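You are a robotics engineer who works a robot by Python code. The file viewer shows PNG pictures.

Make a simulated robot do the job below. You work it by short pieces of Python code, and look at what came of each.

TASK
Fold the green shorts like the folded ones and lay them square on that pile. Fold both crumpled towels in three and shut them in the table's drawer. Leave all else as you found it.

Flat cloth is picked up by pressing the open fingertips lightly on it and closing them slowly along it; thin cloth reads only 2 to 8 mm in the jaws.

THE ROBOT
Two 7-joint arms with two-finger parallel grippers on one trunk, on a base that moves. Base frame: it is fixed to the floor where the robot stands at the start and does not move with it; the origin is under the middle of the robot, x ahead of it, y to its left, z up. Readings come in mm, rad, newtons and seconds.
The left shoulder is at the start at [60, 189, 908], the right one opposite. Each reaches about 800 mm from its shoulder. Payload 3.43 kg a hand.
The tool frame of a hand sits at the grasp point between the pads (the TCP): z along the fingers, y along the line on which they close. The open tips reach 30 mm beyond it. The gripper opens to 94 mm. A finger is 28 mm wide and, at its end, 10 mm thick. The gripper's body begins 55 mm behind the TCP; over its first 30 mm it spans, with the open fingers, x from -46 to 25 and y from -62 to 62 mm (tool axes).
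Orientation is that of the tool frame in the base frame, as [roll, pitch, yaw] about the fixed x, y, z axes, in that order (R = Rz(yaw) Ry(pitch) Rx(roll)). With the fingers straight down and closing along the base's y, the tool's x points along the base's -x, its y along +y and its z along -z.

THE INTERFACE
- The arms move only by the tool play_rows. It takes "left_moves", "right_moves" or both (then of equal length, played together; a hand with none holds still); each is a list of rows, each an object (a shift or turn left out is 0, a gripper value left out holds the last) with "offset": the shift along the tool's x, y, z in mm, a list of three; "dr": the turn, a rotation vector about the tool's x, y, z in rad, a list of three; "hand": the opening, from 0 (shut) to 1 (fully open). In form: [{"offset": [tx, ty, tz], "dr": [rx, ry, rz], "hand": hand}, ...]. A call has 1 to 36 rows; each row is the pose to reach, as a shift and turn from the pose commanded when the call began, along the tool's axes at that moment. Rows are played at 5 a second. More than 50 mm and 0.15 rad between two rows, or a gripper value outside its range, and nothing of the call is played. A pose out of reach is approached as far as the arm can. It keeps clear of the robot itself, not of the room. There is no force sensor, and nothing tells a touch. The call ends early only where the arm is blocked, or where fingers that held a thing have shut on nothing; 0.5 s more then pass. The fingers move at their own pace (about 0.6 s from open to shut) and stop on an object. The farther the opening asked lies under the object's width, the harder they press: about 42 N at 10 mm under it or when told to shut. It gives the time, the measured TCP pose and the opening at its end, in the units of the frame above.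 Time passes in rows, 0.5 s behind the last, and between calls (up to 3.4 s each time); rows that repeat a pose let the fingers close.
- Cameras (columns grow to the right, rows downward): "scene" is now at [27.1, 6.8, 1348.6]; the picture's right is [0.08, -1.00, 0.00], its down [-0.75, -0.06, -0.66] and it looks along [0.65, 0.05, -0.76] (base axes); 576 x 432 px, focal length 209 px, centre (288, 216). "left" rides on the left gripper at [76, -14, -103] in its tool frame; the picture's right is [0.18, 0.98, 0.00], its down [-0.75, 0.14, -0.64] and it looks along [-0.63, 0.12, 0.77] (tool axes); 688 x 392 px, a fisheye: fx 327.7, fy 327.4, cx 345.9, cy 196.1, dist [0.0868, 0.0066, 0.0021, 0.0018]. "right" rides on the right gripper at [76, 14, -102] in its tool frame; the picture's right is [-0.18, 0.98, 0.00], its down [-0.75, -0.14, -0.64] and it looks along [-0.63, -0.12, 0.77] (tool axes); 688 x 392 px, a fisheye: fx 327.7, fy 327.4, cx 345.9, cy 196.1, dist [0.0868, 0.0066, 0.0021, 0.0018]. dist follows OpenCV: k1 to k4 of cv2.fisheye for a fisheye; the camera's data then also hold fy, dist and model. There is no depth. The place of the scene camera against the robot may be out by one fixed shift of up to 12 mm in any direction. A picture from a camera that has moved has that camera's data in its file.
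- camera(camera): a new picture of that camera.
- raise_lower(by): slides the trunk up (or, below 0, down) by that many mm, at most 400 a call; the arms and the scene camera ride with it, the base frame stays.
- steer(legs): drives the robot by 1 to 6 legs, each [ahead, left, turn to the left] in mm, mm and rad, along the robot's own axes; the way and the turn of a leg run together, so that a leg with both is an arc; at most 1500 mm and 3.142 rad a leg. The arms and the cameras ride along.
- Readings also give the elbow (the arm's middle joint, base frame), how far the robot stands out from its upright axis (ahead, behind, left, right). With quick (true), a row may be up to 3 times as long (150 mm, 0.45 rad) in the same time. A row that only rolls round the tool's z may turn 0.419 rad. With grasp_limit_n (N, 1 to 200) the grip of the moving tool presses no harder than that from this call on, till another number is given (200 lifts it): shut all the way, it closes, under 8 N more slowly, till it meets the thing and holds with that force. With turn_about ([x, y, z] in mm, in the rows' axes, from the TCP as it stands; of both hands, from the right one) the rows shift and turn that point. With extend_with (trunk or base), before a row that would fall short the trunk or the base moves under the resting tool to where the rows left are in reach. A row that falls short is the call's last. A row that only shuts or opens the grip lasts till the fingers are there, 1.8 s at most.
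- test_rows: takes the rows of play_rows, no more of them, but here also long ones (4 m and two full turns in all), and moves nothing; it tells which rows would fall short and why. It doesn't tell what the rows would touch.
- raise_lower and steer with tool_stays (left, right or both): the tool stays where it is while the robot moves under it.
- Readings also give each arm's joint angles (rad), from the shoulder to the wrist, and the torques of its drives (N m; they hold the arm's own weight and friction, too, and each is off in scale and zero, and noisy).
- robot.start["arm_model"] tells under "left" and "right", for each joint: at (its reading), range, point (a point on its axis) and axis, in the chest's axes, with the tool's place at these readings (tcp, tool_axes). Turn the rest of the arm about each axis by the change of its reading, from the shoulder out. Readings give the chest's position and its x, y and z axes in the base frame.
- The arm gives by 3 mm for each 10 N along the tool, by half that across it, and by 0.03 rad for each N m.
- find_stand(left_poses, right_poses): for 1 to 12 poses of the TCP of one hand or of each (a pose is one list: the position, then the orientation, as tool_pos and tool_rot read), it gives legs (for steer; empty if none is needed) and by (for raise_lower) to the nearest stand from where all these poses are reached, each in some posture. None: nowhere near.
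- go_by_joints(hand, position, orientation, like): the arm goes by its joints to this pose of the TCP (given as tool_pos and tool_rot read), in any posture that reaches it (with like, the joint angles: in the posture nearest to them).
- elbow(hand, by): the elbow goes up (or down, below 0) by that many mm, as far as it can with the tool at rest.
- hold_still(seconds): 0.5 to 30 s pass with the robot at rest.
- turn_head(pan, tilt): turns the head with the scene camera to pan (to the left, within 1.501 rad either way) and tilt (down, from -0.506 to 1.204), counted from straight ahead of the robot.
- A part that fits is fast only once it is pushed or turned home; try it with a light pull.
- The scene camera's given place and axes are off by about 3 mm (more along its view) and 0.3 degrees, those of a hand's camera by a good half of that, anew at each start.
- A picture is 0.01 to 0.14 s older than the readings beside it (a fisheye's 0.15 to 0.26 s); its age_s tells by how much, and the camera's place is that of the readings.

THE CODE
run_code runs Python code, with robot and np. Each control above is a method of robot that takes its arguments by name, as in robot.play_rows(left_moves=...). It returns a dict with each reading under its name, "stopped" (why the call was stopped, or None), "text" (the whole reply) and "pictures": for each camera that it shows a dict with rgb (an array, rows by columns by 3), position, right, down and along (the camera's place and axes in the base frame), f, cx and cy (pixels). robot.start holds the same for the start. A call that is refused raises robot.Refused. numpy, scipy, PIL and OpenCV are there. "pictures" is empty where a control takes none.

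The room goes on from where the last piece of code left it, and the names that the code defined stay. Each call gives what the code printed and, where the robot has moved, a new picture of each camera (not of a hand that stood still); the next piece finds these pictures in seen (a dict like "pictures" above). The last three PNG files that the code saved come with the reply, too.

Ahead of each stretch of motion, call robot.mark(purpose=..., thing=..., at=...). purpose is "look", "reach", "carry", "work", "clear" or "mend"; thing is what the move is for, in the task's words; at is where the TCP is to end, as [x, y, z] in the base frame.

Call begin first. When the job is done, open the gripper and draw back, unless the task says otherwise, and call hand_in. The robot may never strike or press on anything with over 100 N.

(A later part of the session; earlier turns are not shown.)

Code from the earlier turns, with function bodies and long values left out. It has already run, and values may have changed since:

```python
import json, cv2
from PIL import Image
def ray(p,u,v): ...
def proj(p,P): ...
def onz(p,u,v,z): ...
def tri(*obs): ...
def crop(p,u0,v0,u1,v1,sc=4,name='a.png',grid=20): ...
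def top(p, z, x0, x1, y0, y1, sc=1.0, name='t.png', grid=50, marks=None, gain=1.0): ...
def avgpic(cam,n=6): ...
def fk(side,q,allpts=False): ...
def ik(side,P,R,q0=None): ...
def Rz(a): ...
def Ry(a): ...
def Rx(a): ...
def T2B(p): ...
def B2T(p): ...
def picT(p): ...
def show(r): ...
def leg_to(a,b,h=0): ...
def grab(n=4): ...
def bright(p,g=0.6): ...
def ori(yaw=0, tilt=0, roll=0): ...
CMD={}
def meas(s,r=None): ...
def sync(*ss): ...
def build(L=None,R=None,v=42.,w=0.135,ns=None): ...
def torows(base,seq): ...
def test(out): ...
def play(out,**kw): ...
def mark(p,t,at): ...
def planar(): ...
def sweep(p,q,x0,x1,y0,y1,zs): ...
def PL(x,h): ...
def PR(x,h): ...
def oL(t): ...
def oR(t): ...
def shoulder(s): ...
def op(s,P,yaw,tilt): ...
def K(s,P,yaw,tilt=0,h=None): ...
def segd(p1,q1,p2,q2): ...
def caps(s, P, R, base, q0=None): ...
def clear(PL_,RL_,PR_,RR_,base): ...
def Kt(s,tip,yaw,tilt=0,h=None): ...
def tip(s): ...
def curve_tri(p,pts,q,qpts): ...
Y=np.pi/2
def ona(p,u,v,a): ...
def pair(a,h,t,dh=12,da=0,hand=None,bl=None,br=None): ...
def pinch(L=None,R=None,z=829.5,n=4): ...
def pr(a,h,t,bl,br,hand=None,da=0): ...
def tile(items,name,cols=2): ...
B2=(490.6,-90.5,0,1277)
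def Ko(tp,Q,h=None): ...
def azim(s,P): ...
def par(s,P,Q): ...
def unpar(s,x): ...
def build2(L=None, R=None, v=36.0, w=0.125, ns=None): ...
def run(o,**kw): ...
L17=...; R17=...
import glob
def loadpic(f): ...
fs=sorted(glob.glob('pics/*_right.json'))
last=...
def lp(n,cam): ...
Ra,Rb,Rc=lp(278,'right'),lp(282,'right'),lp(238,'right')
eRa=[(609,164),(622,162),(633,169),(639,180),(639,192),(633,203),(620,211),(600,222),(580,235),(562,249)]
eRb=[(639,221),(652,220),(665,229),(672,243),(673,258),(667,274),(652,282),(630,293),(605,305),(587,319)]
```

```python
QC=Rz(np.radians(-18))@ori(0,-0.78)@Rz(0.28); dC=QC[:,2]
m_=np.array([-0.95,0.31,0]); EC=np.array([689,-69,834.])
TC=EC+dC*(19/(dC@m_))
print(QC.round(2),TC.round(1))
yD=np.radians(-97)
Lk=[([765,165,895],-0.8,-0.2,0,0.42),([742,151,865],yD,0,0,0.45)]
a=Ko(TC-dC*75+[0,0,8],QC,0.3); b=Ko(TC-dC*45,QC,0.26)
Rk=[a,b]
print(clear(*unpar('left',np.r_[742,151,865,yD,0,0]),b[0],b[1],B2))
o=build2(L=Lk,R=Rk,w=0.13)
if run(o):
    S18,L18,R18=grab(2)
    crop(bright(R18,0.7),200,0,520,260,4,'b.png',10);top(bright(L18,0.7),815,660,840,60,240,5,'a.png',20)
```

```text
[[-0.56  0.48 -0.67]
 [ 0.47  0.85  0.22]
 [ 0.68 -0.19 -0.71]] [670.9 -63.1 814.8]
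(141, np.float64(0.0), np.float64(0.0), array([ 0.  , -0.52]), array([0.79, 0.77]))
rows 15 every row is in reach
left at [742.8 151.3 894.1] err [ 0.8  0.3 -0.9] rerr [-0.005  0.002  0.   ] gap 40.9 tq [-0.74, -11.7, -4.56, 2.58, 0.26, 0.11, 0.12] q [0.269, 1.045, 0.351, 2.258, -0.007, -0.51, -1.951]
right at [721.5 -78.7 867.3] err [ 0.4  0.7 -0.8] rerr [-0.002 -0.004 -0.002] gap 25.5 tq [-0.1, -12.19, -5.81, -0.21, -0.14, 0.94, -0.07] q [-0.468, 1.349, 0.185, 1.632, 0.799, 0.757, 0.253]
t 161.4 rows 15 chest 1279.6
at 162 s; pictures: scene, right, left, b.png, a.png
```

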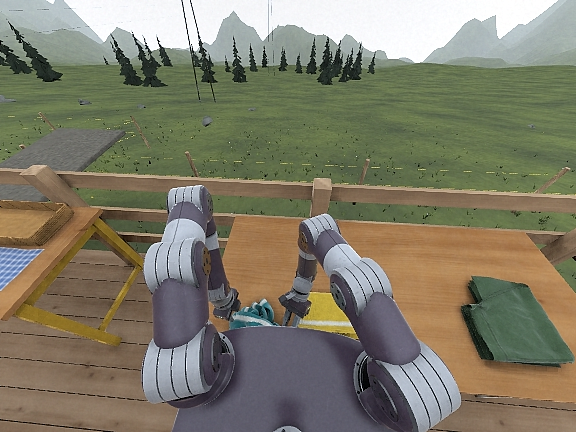

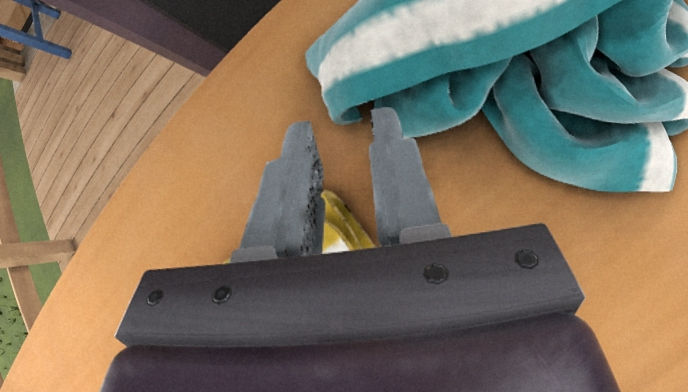

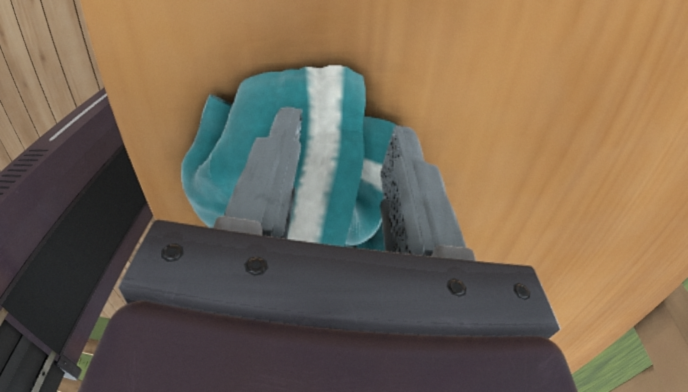

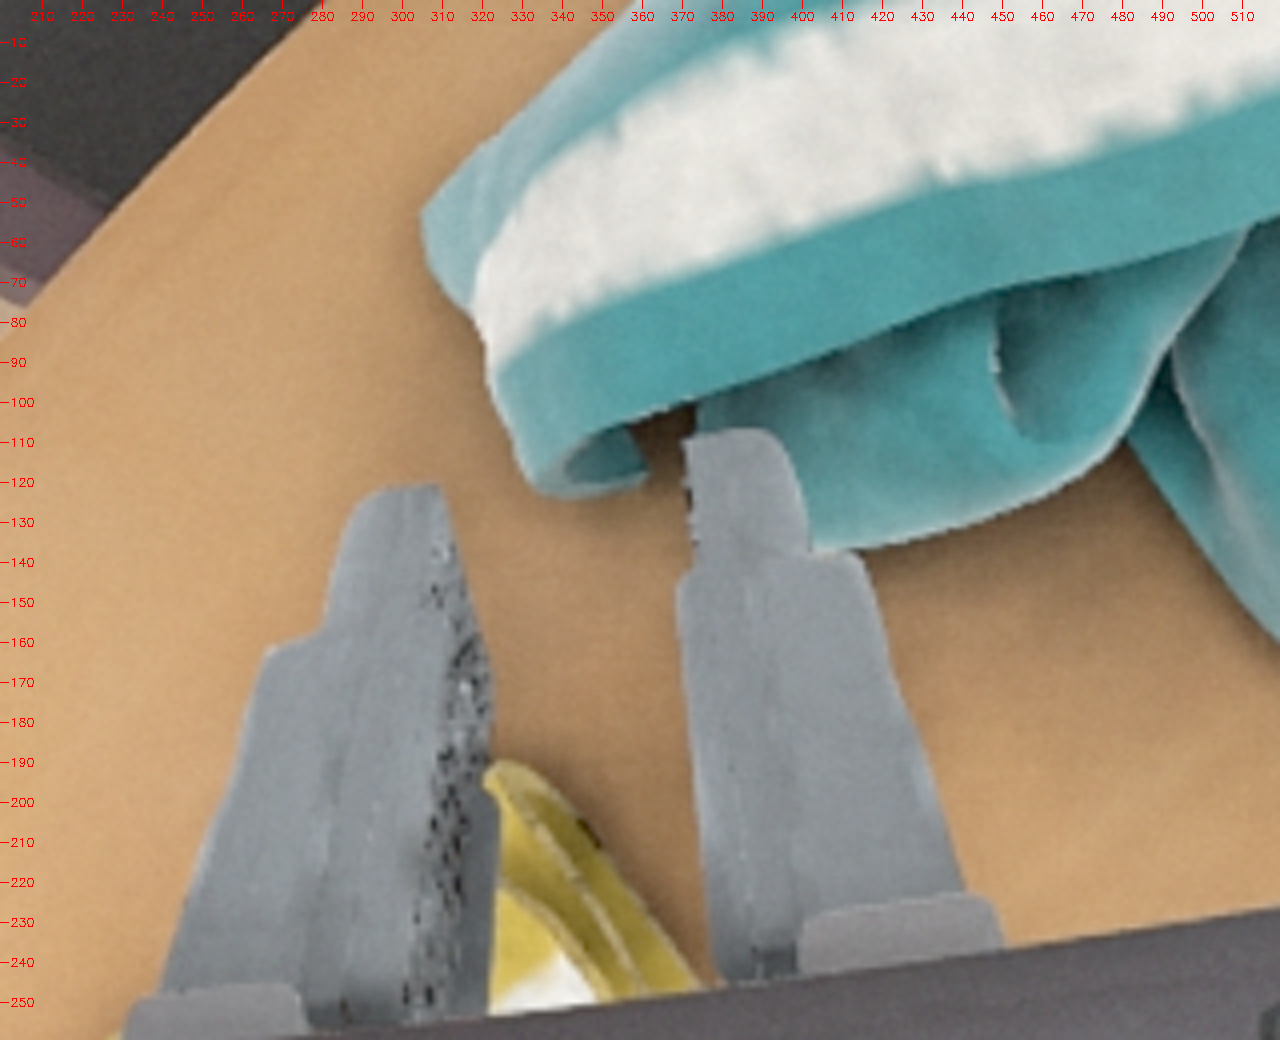

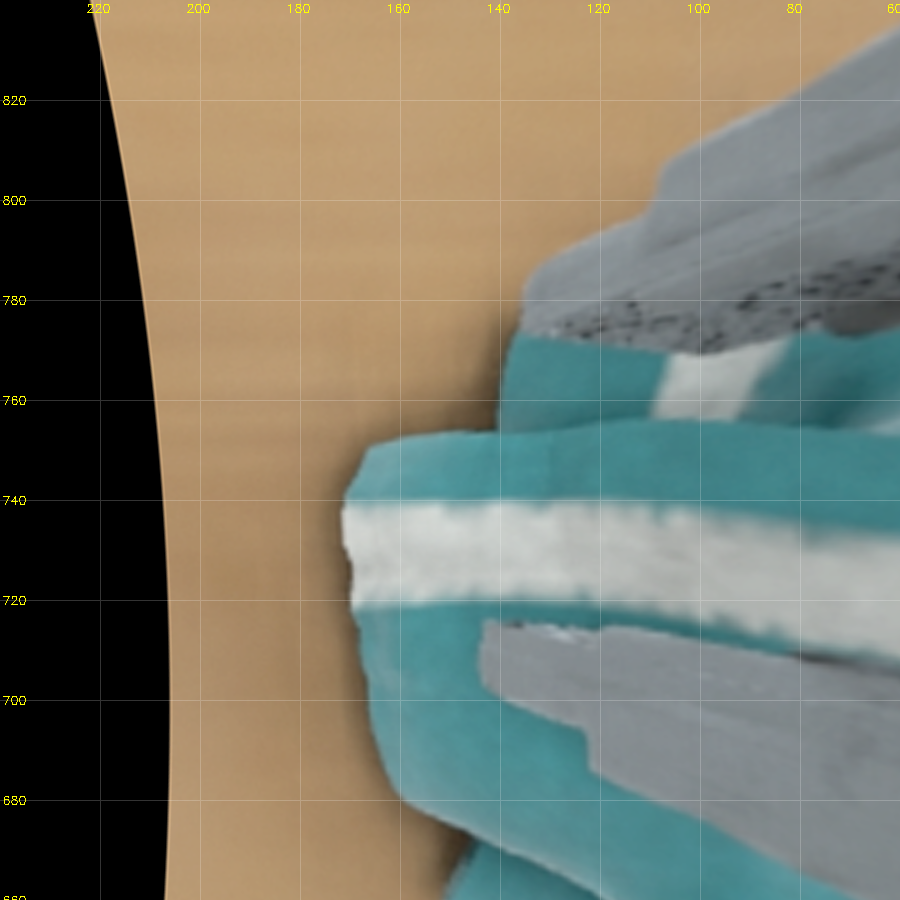

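```python
P,Q=meas('right')
print('corner',tri((Ra,609,164),(Rb,639,221),(R18,360,119)))
for X in([681,-60,802],[684,-69,811],[686,-72,824],[687,-68,836],[694,-58,848],[699,-49,851],[703,-41,850],[695,-57,803],[679,-50,812]):
    print(X,(Q.T@(np.array(X)-P)).round(),proj(R18,X).round())
print('vs Ra');curve_tri(R18,[(345,122),(334,118),(340,110),(355,105),(372,100),(400,90)],Ra,eRa)
print('D',tri((L17,321,63),(L18,362,75)),'stripe',tri((L17,335,49),(L18,342,66)),tri((L17,340,20),(L18,305,67)),'pleat',tri((L17,285,53),(L18,364,115)))
crop(bright(L18,0.7),180,40,440,260,5,'a.png',10)
```

```text
corner (array([680.5, -60.8, 800.9]), [0.6, 1.5, 1.5])
[681, -60, 802] [-12.   9.  78.] [363. 117.]
[684, -69, 811] [-12.   1.  67.] [350. 127.]
[686, -72, 824] [-6. -3. 56.] [341. 128.]
[687, -68, 836] [ 4. -2. 48.] [340. 120.]
[694, -58, 848] [12.  8. 37.] [357. 110.]
[699, -49, 851] [16. 18. 33.] [377. 103.]
[703, -41, 850] [17. 27. 33.] [397.  98.]
[695, -57, 803] [-18.  18.  68.] [381. 131.]
[679, -50, 812] [ 1. 15. 74.] [370.  99.]
vs Ra
(345, 122) [679. -70. 810.] 0.1
(334, 118) [676. -72. 818.] 1.7
(340, 110) [684. -65. 838.] 0.1
(355, 105) [691. -57. 847.] 0.2
(372, 100) [696. -50. 849.] 0.2
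(400, 90) [700. -37. 848.] 0.1
D (array([751.6, 158.2, 791.6]), [0.4, 0.4]) stripe (array([739.5, 166.3, 798.8]), [0.8, 0.8]) (array([717.7, 166.1, 803.2]), [1.1, 1.1]) pleat (array([752.4, 132.8, 802. ]), [3.3, 3.3])
at 162 s; pictures: a.png
```

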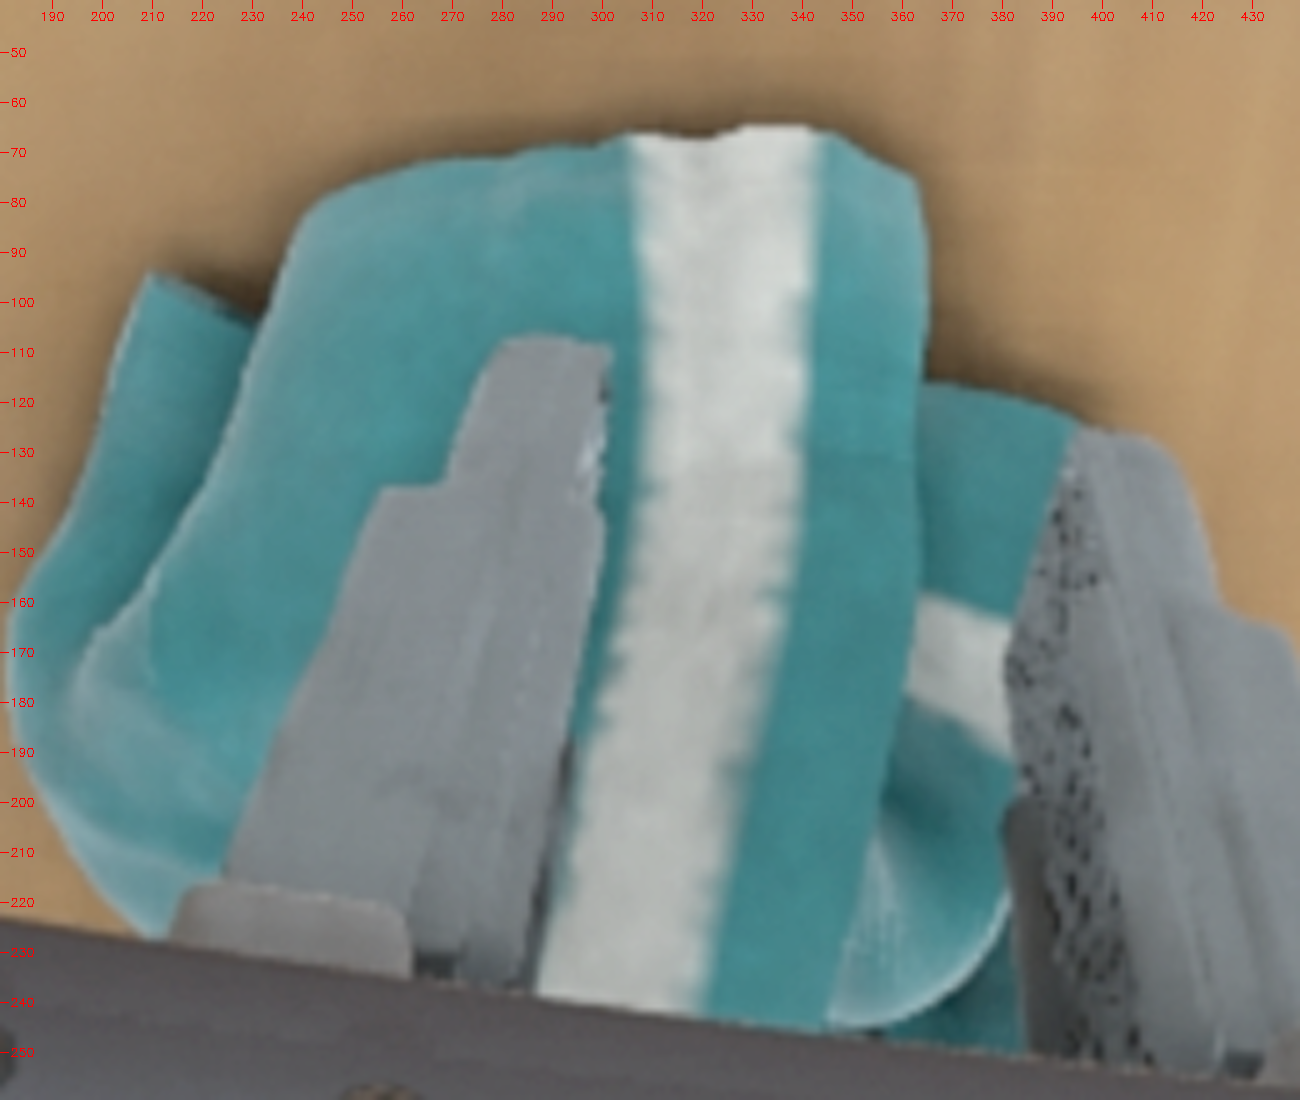

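```python
P,Q=CMD['right']; G=P+Q@np.array([-4,-3,44]); G0=P+Q@np.array([-4,-3,14])
QD=CMD['left'][1]
Lk=[([737,155,862],QD),([737,155,840],),([737,155,829.5],),([737,155,829.5],None,0.0),(None,None,0)]
Rk=[(G0,Q),(G,),(G,),(G,None,0.0),(None,None,0)]
o=build(L=Lk,R=Rk,ns=[2,2,2,4,1],v=25); r=play(o)
S19,L19,R19=grab(2)
crop(bright(R19,0.7),200,0,520,260,4,'b.png',10);crop(bright(L19,0.7),200,0,520,260,4,'a.png',10)
```

```text
left at [735.6 154.5 831.8] err [-1.4 -0.5  2.3] rerr [-0.008  0.006  0.002] gap 8.0 tq [-0.92, -10.84, -5.14, -0.07, 0.26, -0.68, 0.1] q [0.297, 1.248, 0.387, 2.063, -0.01, -0.548, -1.976]
right at [692.9 -74.  835.7] err [0.5 0.3 1. ] rerr [ 0.002  0.001 -0.001] gap 2.4 tq [0.07, -10.42, -4.98, -0.5, -0.18, -0.22, -0.03] q [-0.518, 1.429, 0.229, 1.578, 0.909, 0.721, 0.173]
t 169.6 rows 11 chest 1279.4
at 170 s; pictures: scene, right, left, b.png, a.png
```

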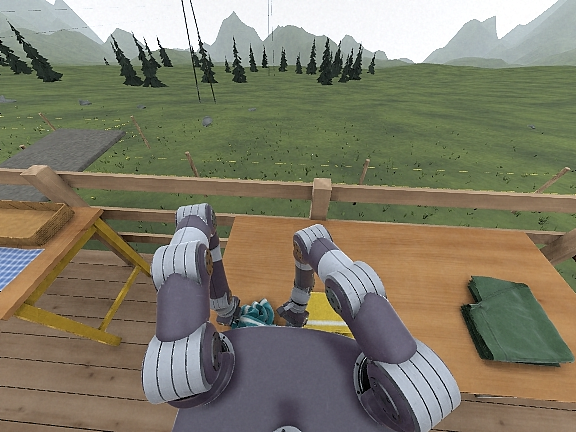

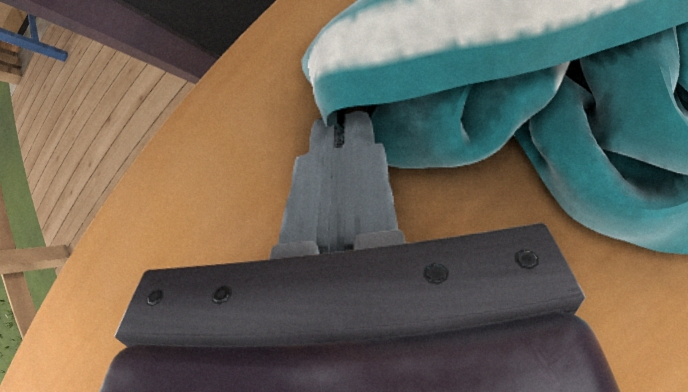

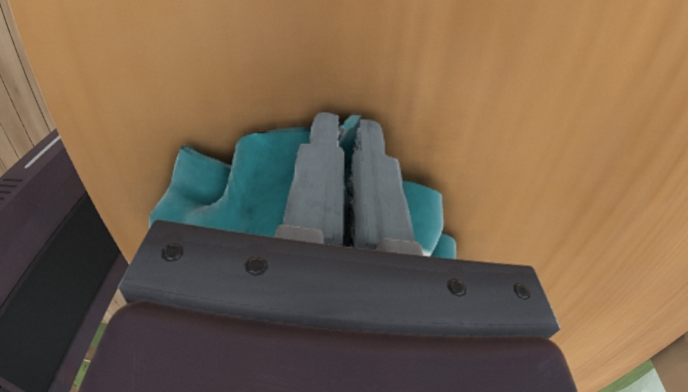

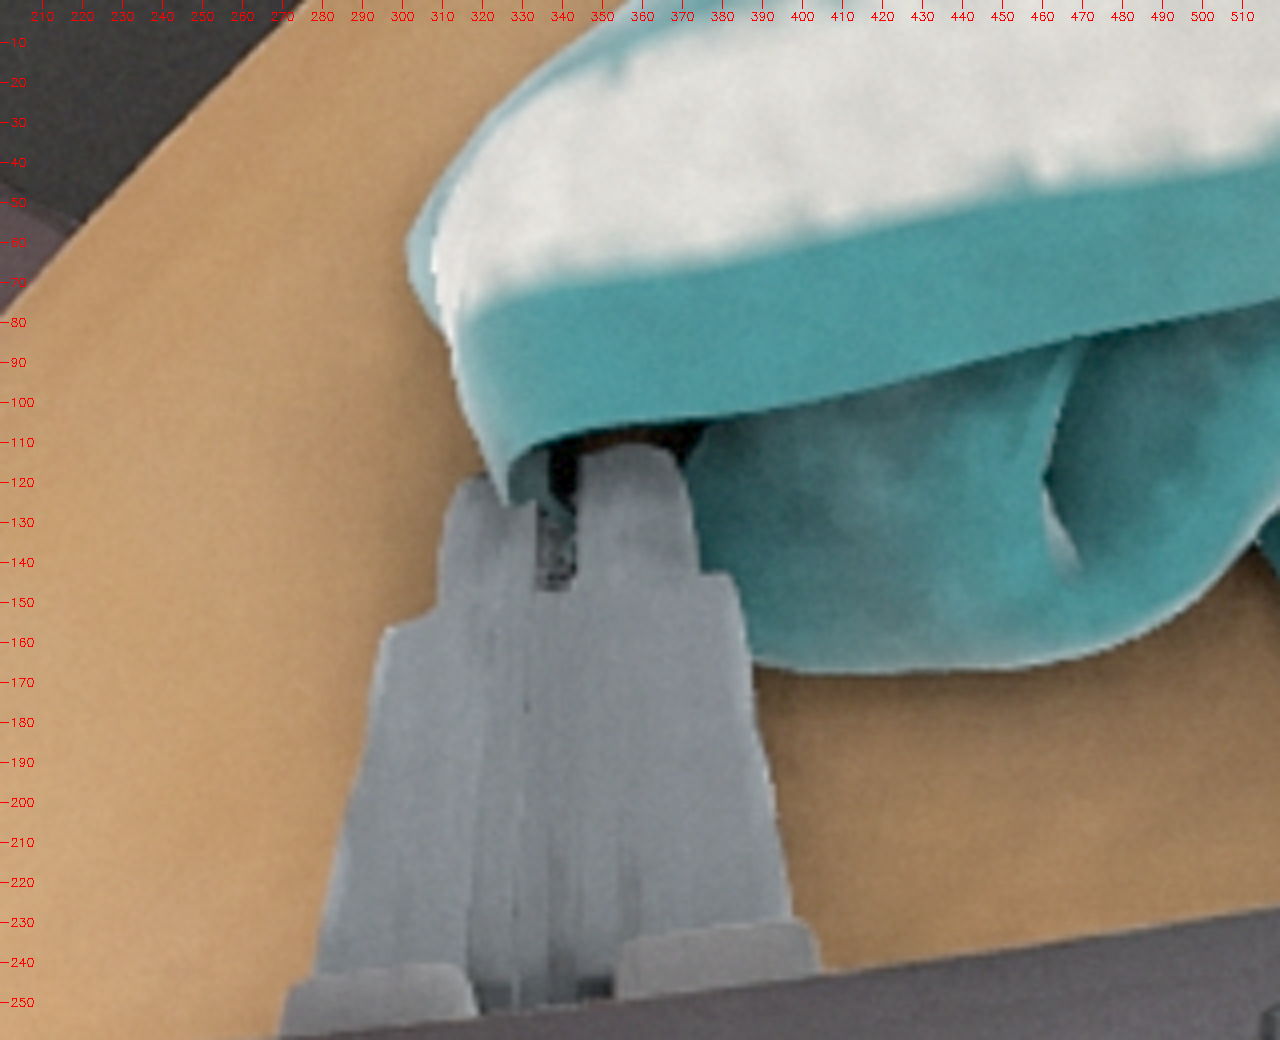

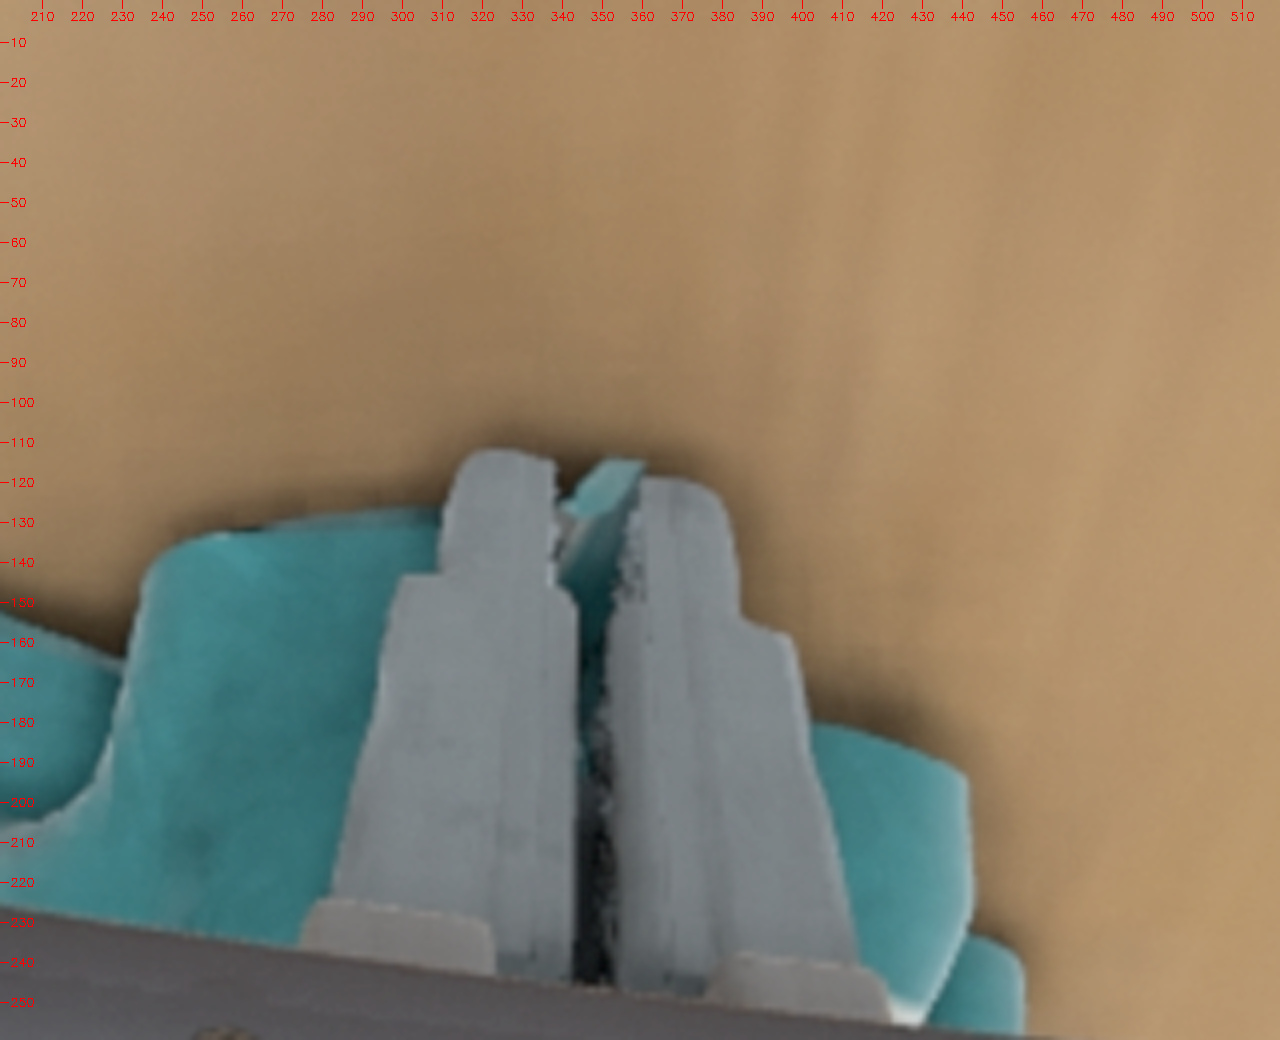

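```python
mark('work','teal towel',[1000,95,1330])
print(par('right',*CMD['right']).round(2),par('left',*CMD['left']).round(2))
x=par('right',*CMD['right'])
Lk=[([742,162,845],-1.66,0,0),([765,175,900],-Y,0,0)]
Rk=[([690,-66,855],x[3]-0.25,x[4]*0.8,x[5]*0.65),([745,-66,905],-1.25,-0.1,x[5]*0.15)]
o=build2(L=Lk,R=Rk,v=25,w=0.11)
if run(o):
    S19,L19,R19=grab(2)
    crop(bright(L19,0.7),100,0,600,260,2,'a.png',20);crop(bright(R19,0.7),100,0,600,260,2,'b.png',20)
```

```text
[ 6.7239e+02 -6.7800e+01  8.1337e+02 -5.1000e-01 -2.1000e-01  7.6000e-01] [737.   155.   799.5   -1.69  -0.     0.  ]
rows 10 every row is in reach
left at [765.5 175.1 928.8] err [ 0.5  0.1 -1.2] rerr [ 0.002  0.001 -0.005] gap 7.3 tq [-1.07, -11.7, -5.34, 1.84, 0.26, -0.01, 0.07] q [0.337, 0.908, 0.307, 2.279, 0.009, -0.354, -1.918]
right at [749.  -65.7 934.7] err [-0.5  0.4  0. ] rerr [ 0.002  0.001 -0.   ] gap 2.4 tq [-0.08, -10.98, -6.24, -0.48, -0.14, 0.22, 0.06] q [-0.745, 1.007, 0.066, 2.121, 1.096, 0.12, 0.899]
t 172.7 rows 10 chest 1279.5
at 173 s; pictures: scene, right, left, a.png, b.png
```

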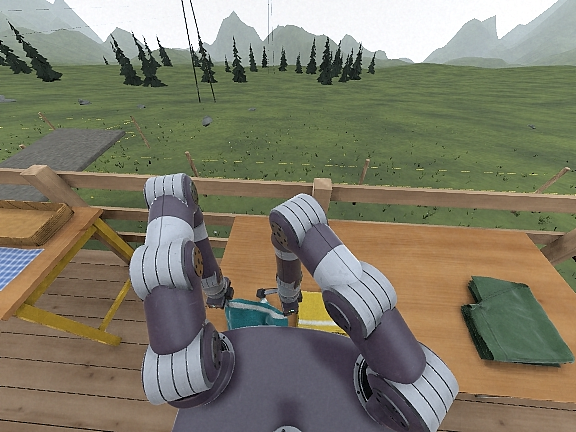

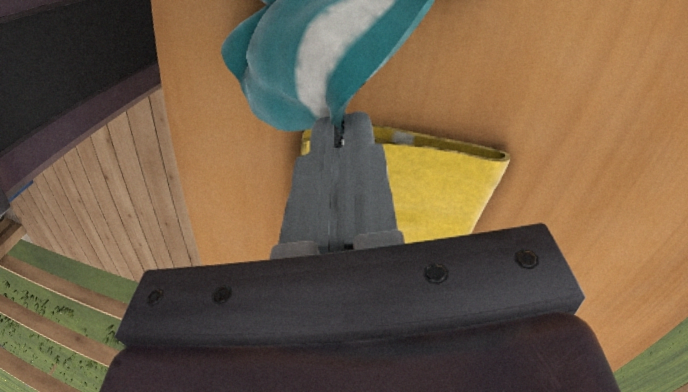

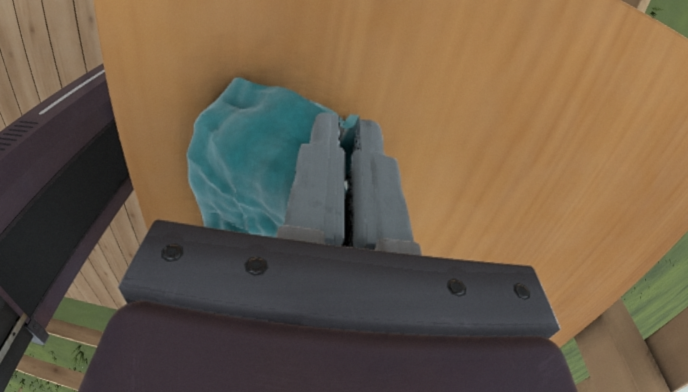

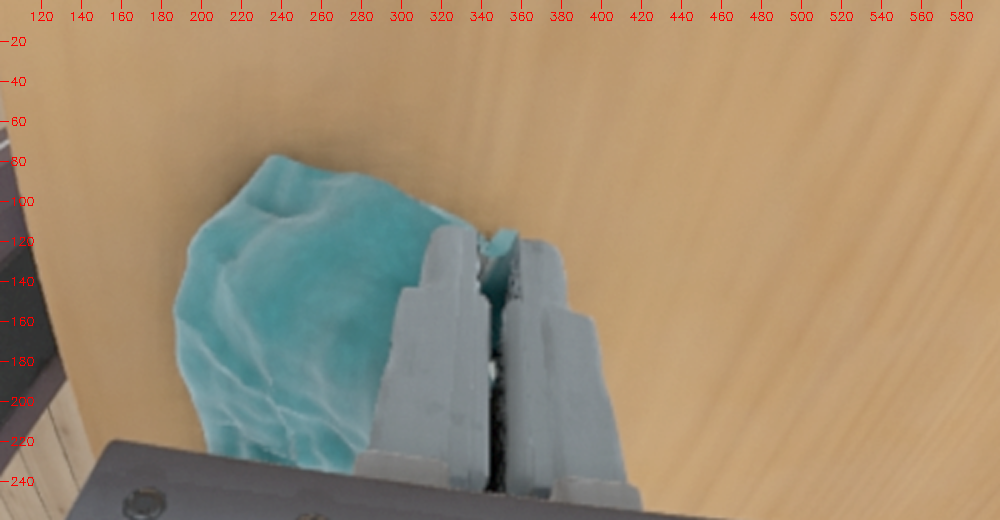

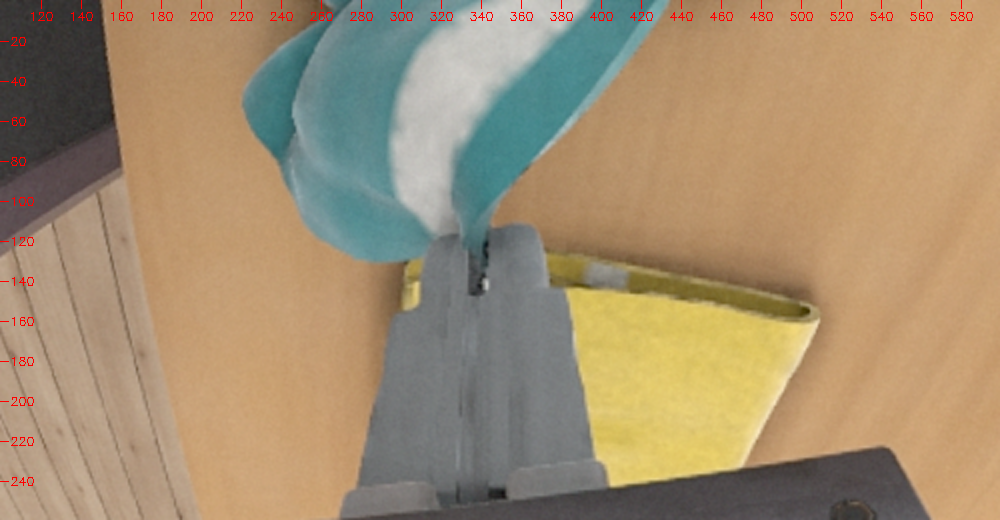

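```python
Lk=[([830,190,1020],-Y,0.02,0),([950,205,1190],-Y,0.28,0),([1070,212,1315],-Y,0.62,0)]
Rk=[([825,-56,1030],-Y,0.0,0),([950,-44,1205],-Y,0.32,0),([1070,-40,1333],-Y,0.68,0)]
o=build2(L=Lk,R=Rk,v=34,w=0.11)
if run(o):
    S20=picT(avgpic('scene',2)); L20=picT(avgpic('left',1)); R20=picT(avgpic('right',1))
    crop(bright(S20,0.8),200,150,340,300,7,'a.png',10)
```

```text
rows 17 every row is in reach
left at [1052.3  208.2 1338.6] err [-0.6 -0.2 -0.8] rerr [ 0.     0.002 -0.003] gap 7.7 tq [-1.32, -11.52, -8.58, -5.21, 0.16, -0.69, 0.09] q [0.216, 0.415, -0.229, 1.763, 0.003, 0.572, -1.789]
right at [1051.7  -47.5 1356.3] err [-1.1  0.3 -0. ] rerr [ 0.001 -0.002 -0.003] gap 2.1 tq [-0.3, -11.75, -8.19, -5.97, -0.19, -1.01, 0.0] q [-0.436, 0.625, -0.475, 1.709, -0.014, 0.599, 2.016]
t 176.7 rows 17 chest 1279.5
at 177 s; pictures: scene, right, left, a.png
```

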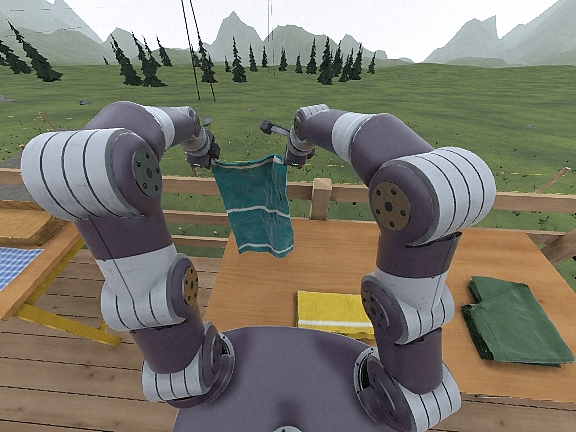

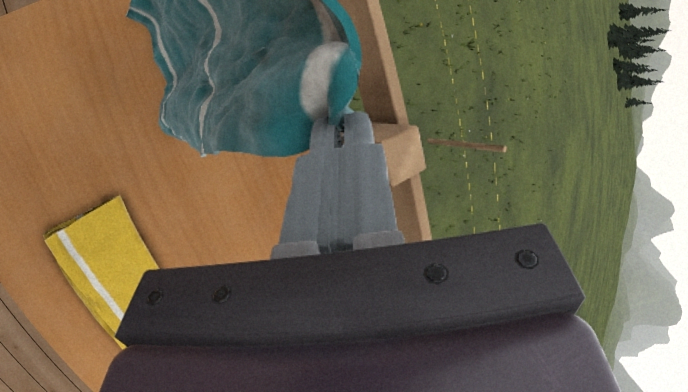

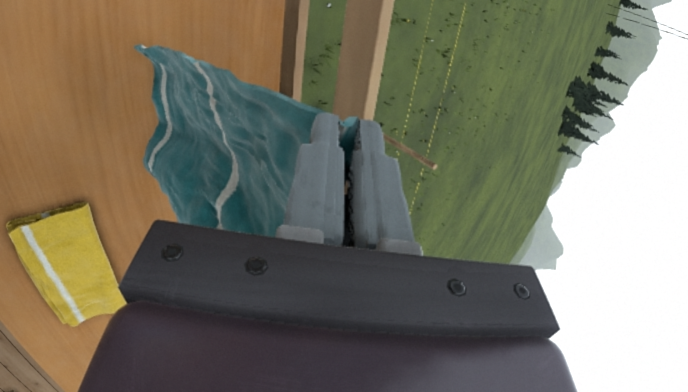

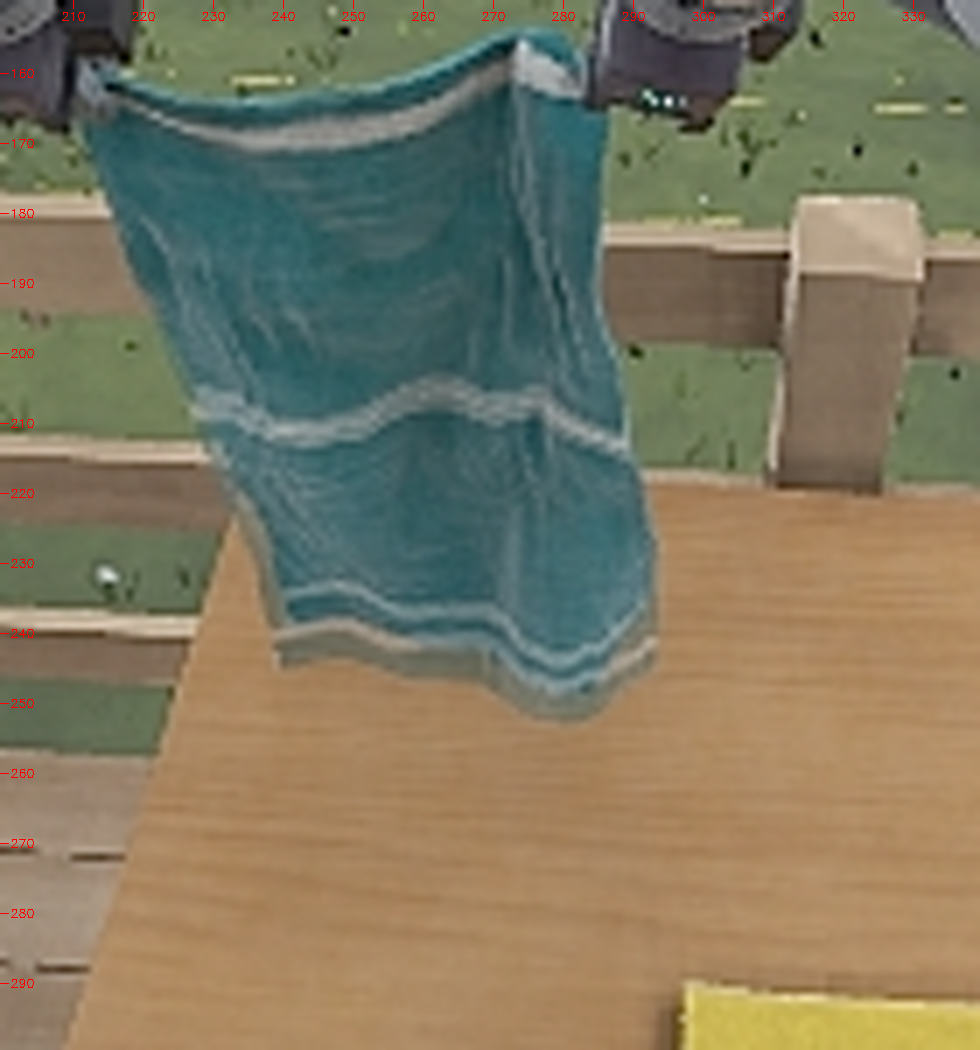

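```python
S20=picT(avgpic('scene',1)); L20=picT(avgpic('left',1)); R20=picT(avgpic('right',1))
crop(bright(S20,0.7),200,150,320,270,9,'a.png',10); crop(bright(R20,0.7),110,0,390,180,4,'b.png',10); crop(bright(L20,0.7),110,30,390,240,4,'c.png',10)
print(tip('left'),tip('right'))
```

```text
[1069.35409983  211.76892193 1314.15233278] [1068.97976272  -39.71315917 1333.01201569]
at 181 s; pictures: a.png, b.png, c.png
```

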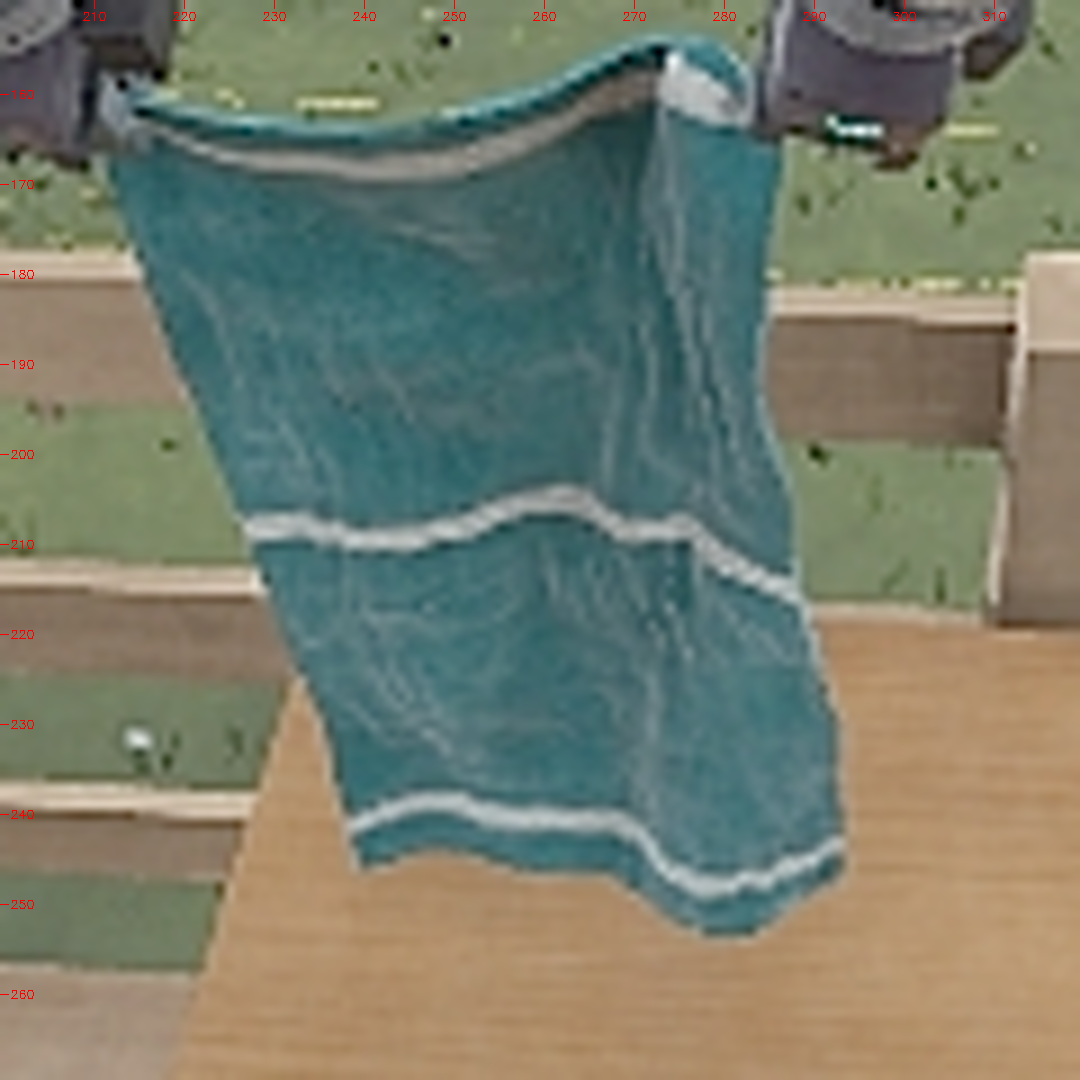

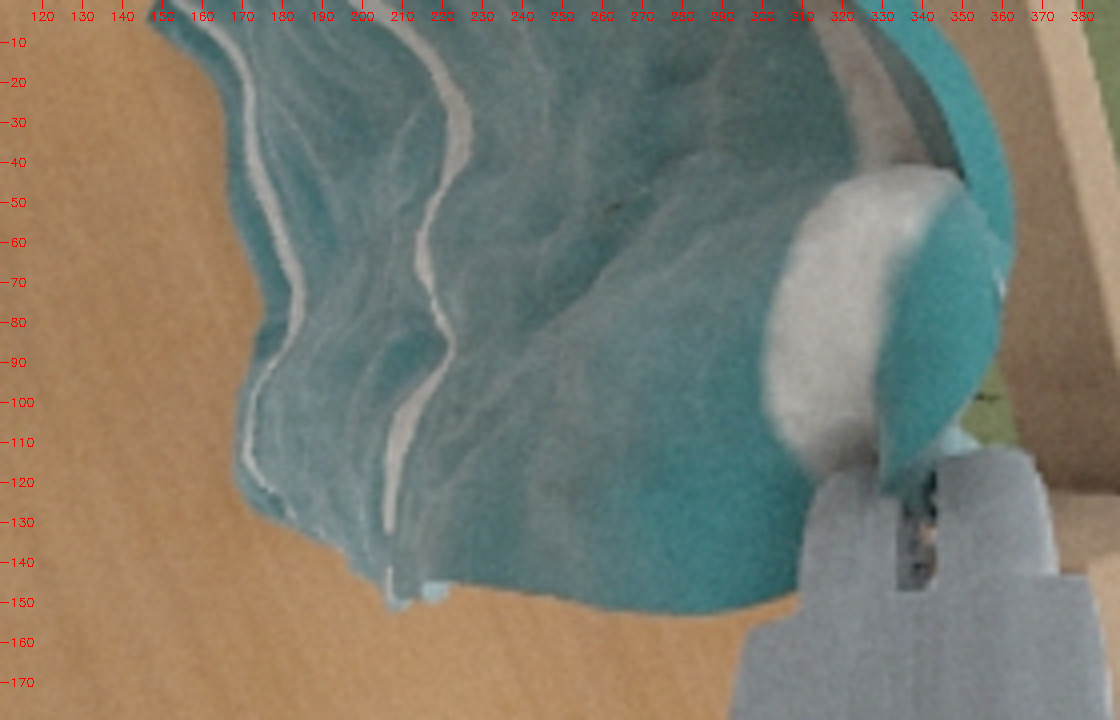

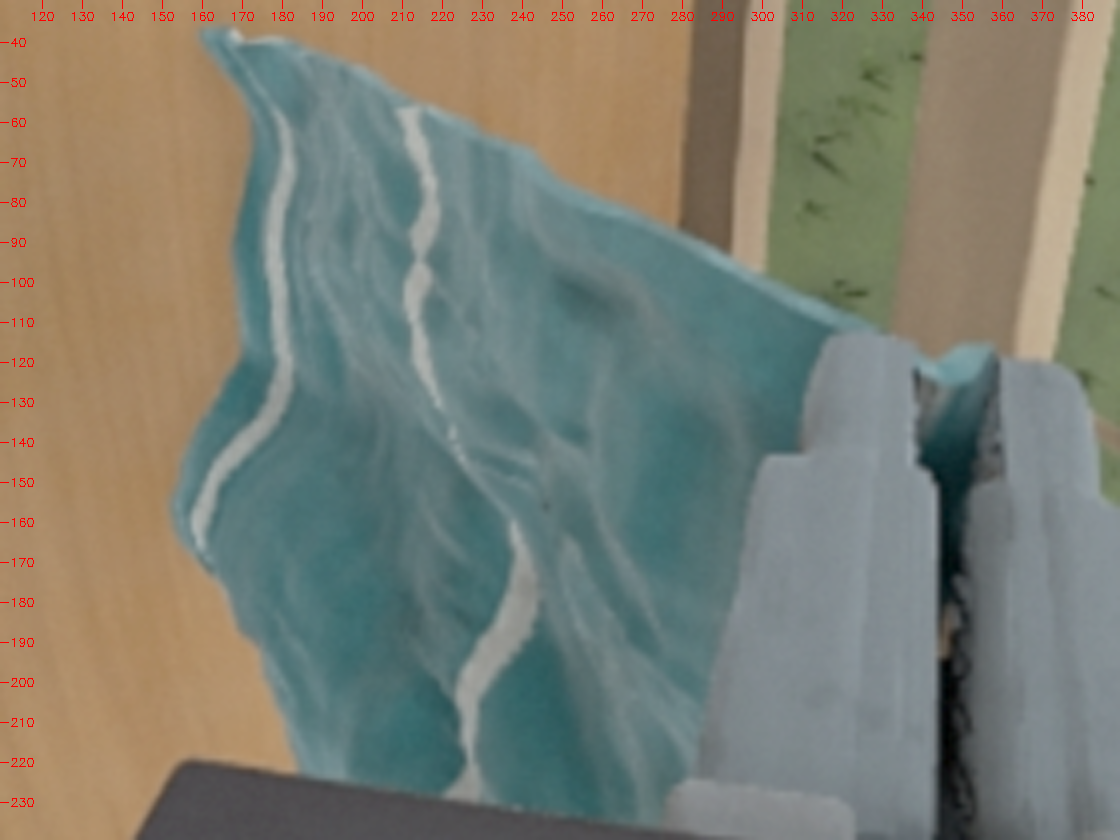

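```python
print('bot L',tri((S20,239.5,246),(L20,160,37)),'stripe',tri((S20,238.5,241.5),(L20,167,38)))
print('mid L',tri((S20,226.5,208.5),(L20,211,57)),'mid R',tri((S20,288.5,215.5),(R20,207,148)))
for uv in[(239.5,246),(293.5,247),(280,253),(260,246)]: print(ona(S20,*uv,1075).round())
```

```text
bot L (array([1049.6,  196.8,  859.6]), [5.3, 5.3]) stripe (array([1056.6,  198.2,  887.5]), [5.4, 5.4])
mid L (array([1066.5,  208.5, 1106.9]), [4.6, 4.6]) mid R (array([1027.9,  -45.7, 1134.3]), [0.8, 0.8])
[1075.  204.  825.]
[1075.  -68.  847.]
[1075.   -0.  782.]
[1075.   98.  837.]
at 181 s; pictures: none, as the robot has not moved
```

```python
mark('work','teal towel',[718,85,1000])
bL,bR=222,-50
def pt(a,h,tl,tr,dh=18,da=0,hand=None):
    return ([a,bL,800+h],-Y,tl,0,hand),([a+da,bR,800+h+dh],-Y,tr,0,hand)
ks=[pt(1105,480,0.62,0.7),pt(1030,435,0.45,0.52),pt(900,372,0.2,0.27),pt(775,293,0,0.03),pt(724,222,0,0),pt(716,158,0,0)]
o=build2(L=[k[0] for k in ks],R=[k[1] for k in ks],v=30,w=0.11)
if run(o):
    S21,L21,R21=grab(3)
    top(bright(S21,0.7),803,600,1150,-200,350,1.6,'a.png',50)
    top(bright(R21,0.7),803,600,1150,-200,350,1.6,'b.png',50)
    top(bright(L21,0.7),803,600,1150,-200,350,1.6,'c.png',50)
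```

```text
rows 21 every row is in reach
left at [716.8 222.8 986.4] err [ 0.8  0.8 -1.6] rerr [ 0.     0.002 -0.001] gap 7.0 tq [-0.26, -9.16, -6.13, 1.05, 0.32, -0.06, 0.01] q [0.637, 0.333, 0.785, 2.171, 0.016, -0.147, -2.222]
right at [ 715.3  -49.4 1004.8] err [-0.7  0.6 -1.2] rerr [ 0.003 -0.004 -0.005] gap 2.1 tq [0.11, -10.05, -5.26, -0.43, -0.11, 0.08, -0.09] q [-0.948, 0.778, -0.019, 2.389, -0.005, -0.014, 2.524]
t 186.0 rows 21 chest 1276.6
at 187 s; pictures: scene, right, left, a.png, b.png, c.png
```

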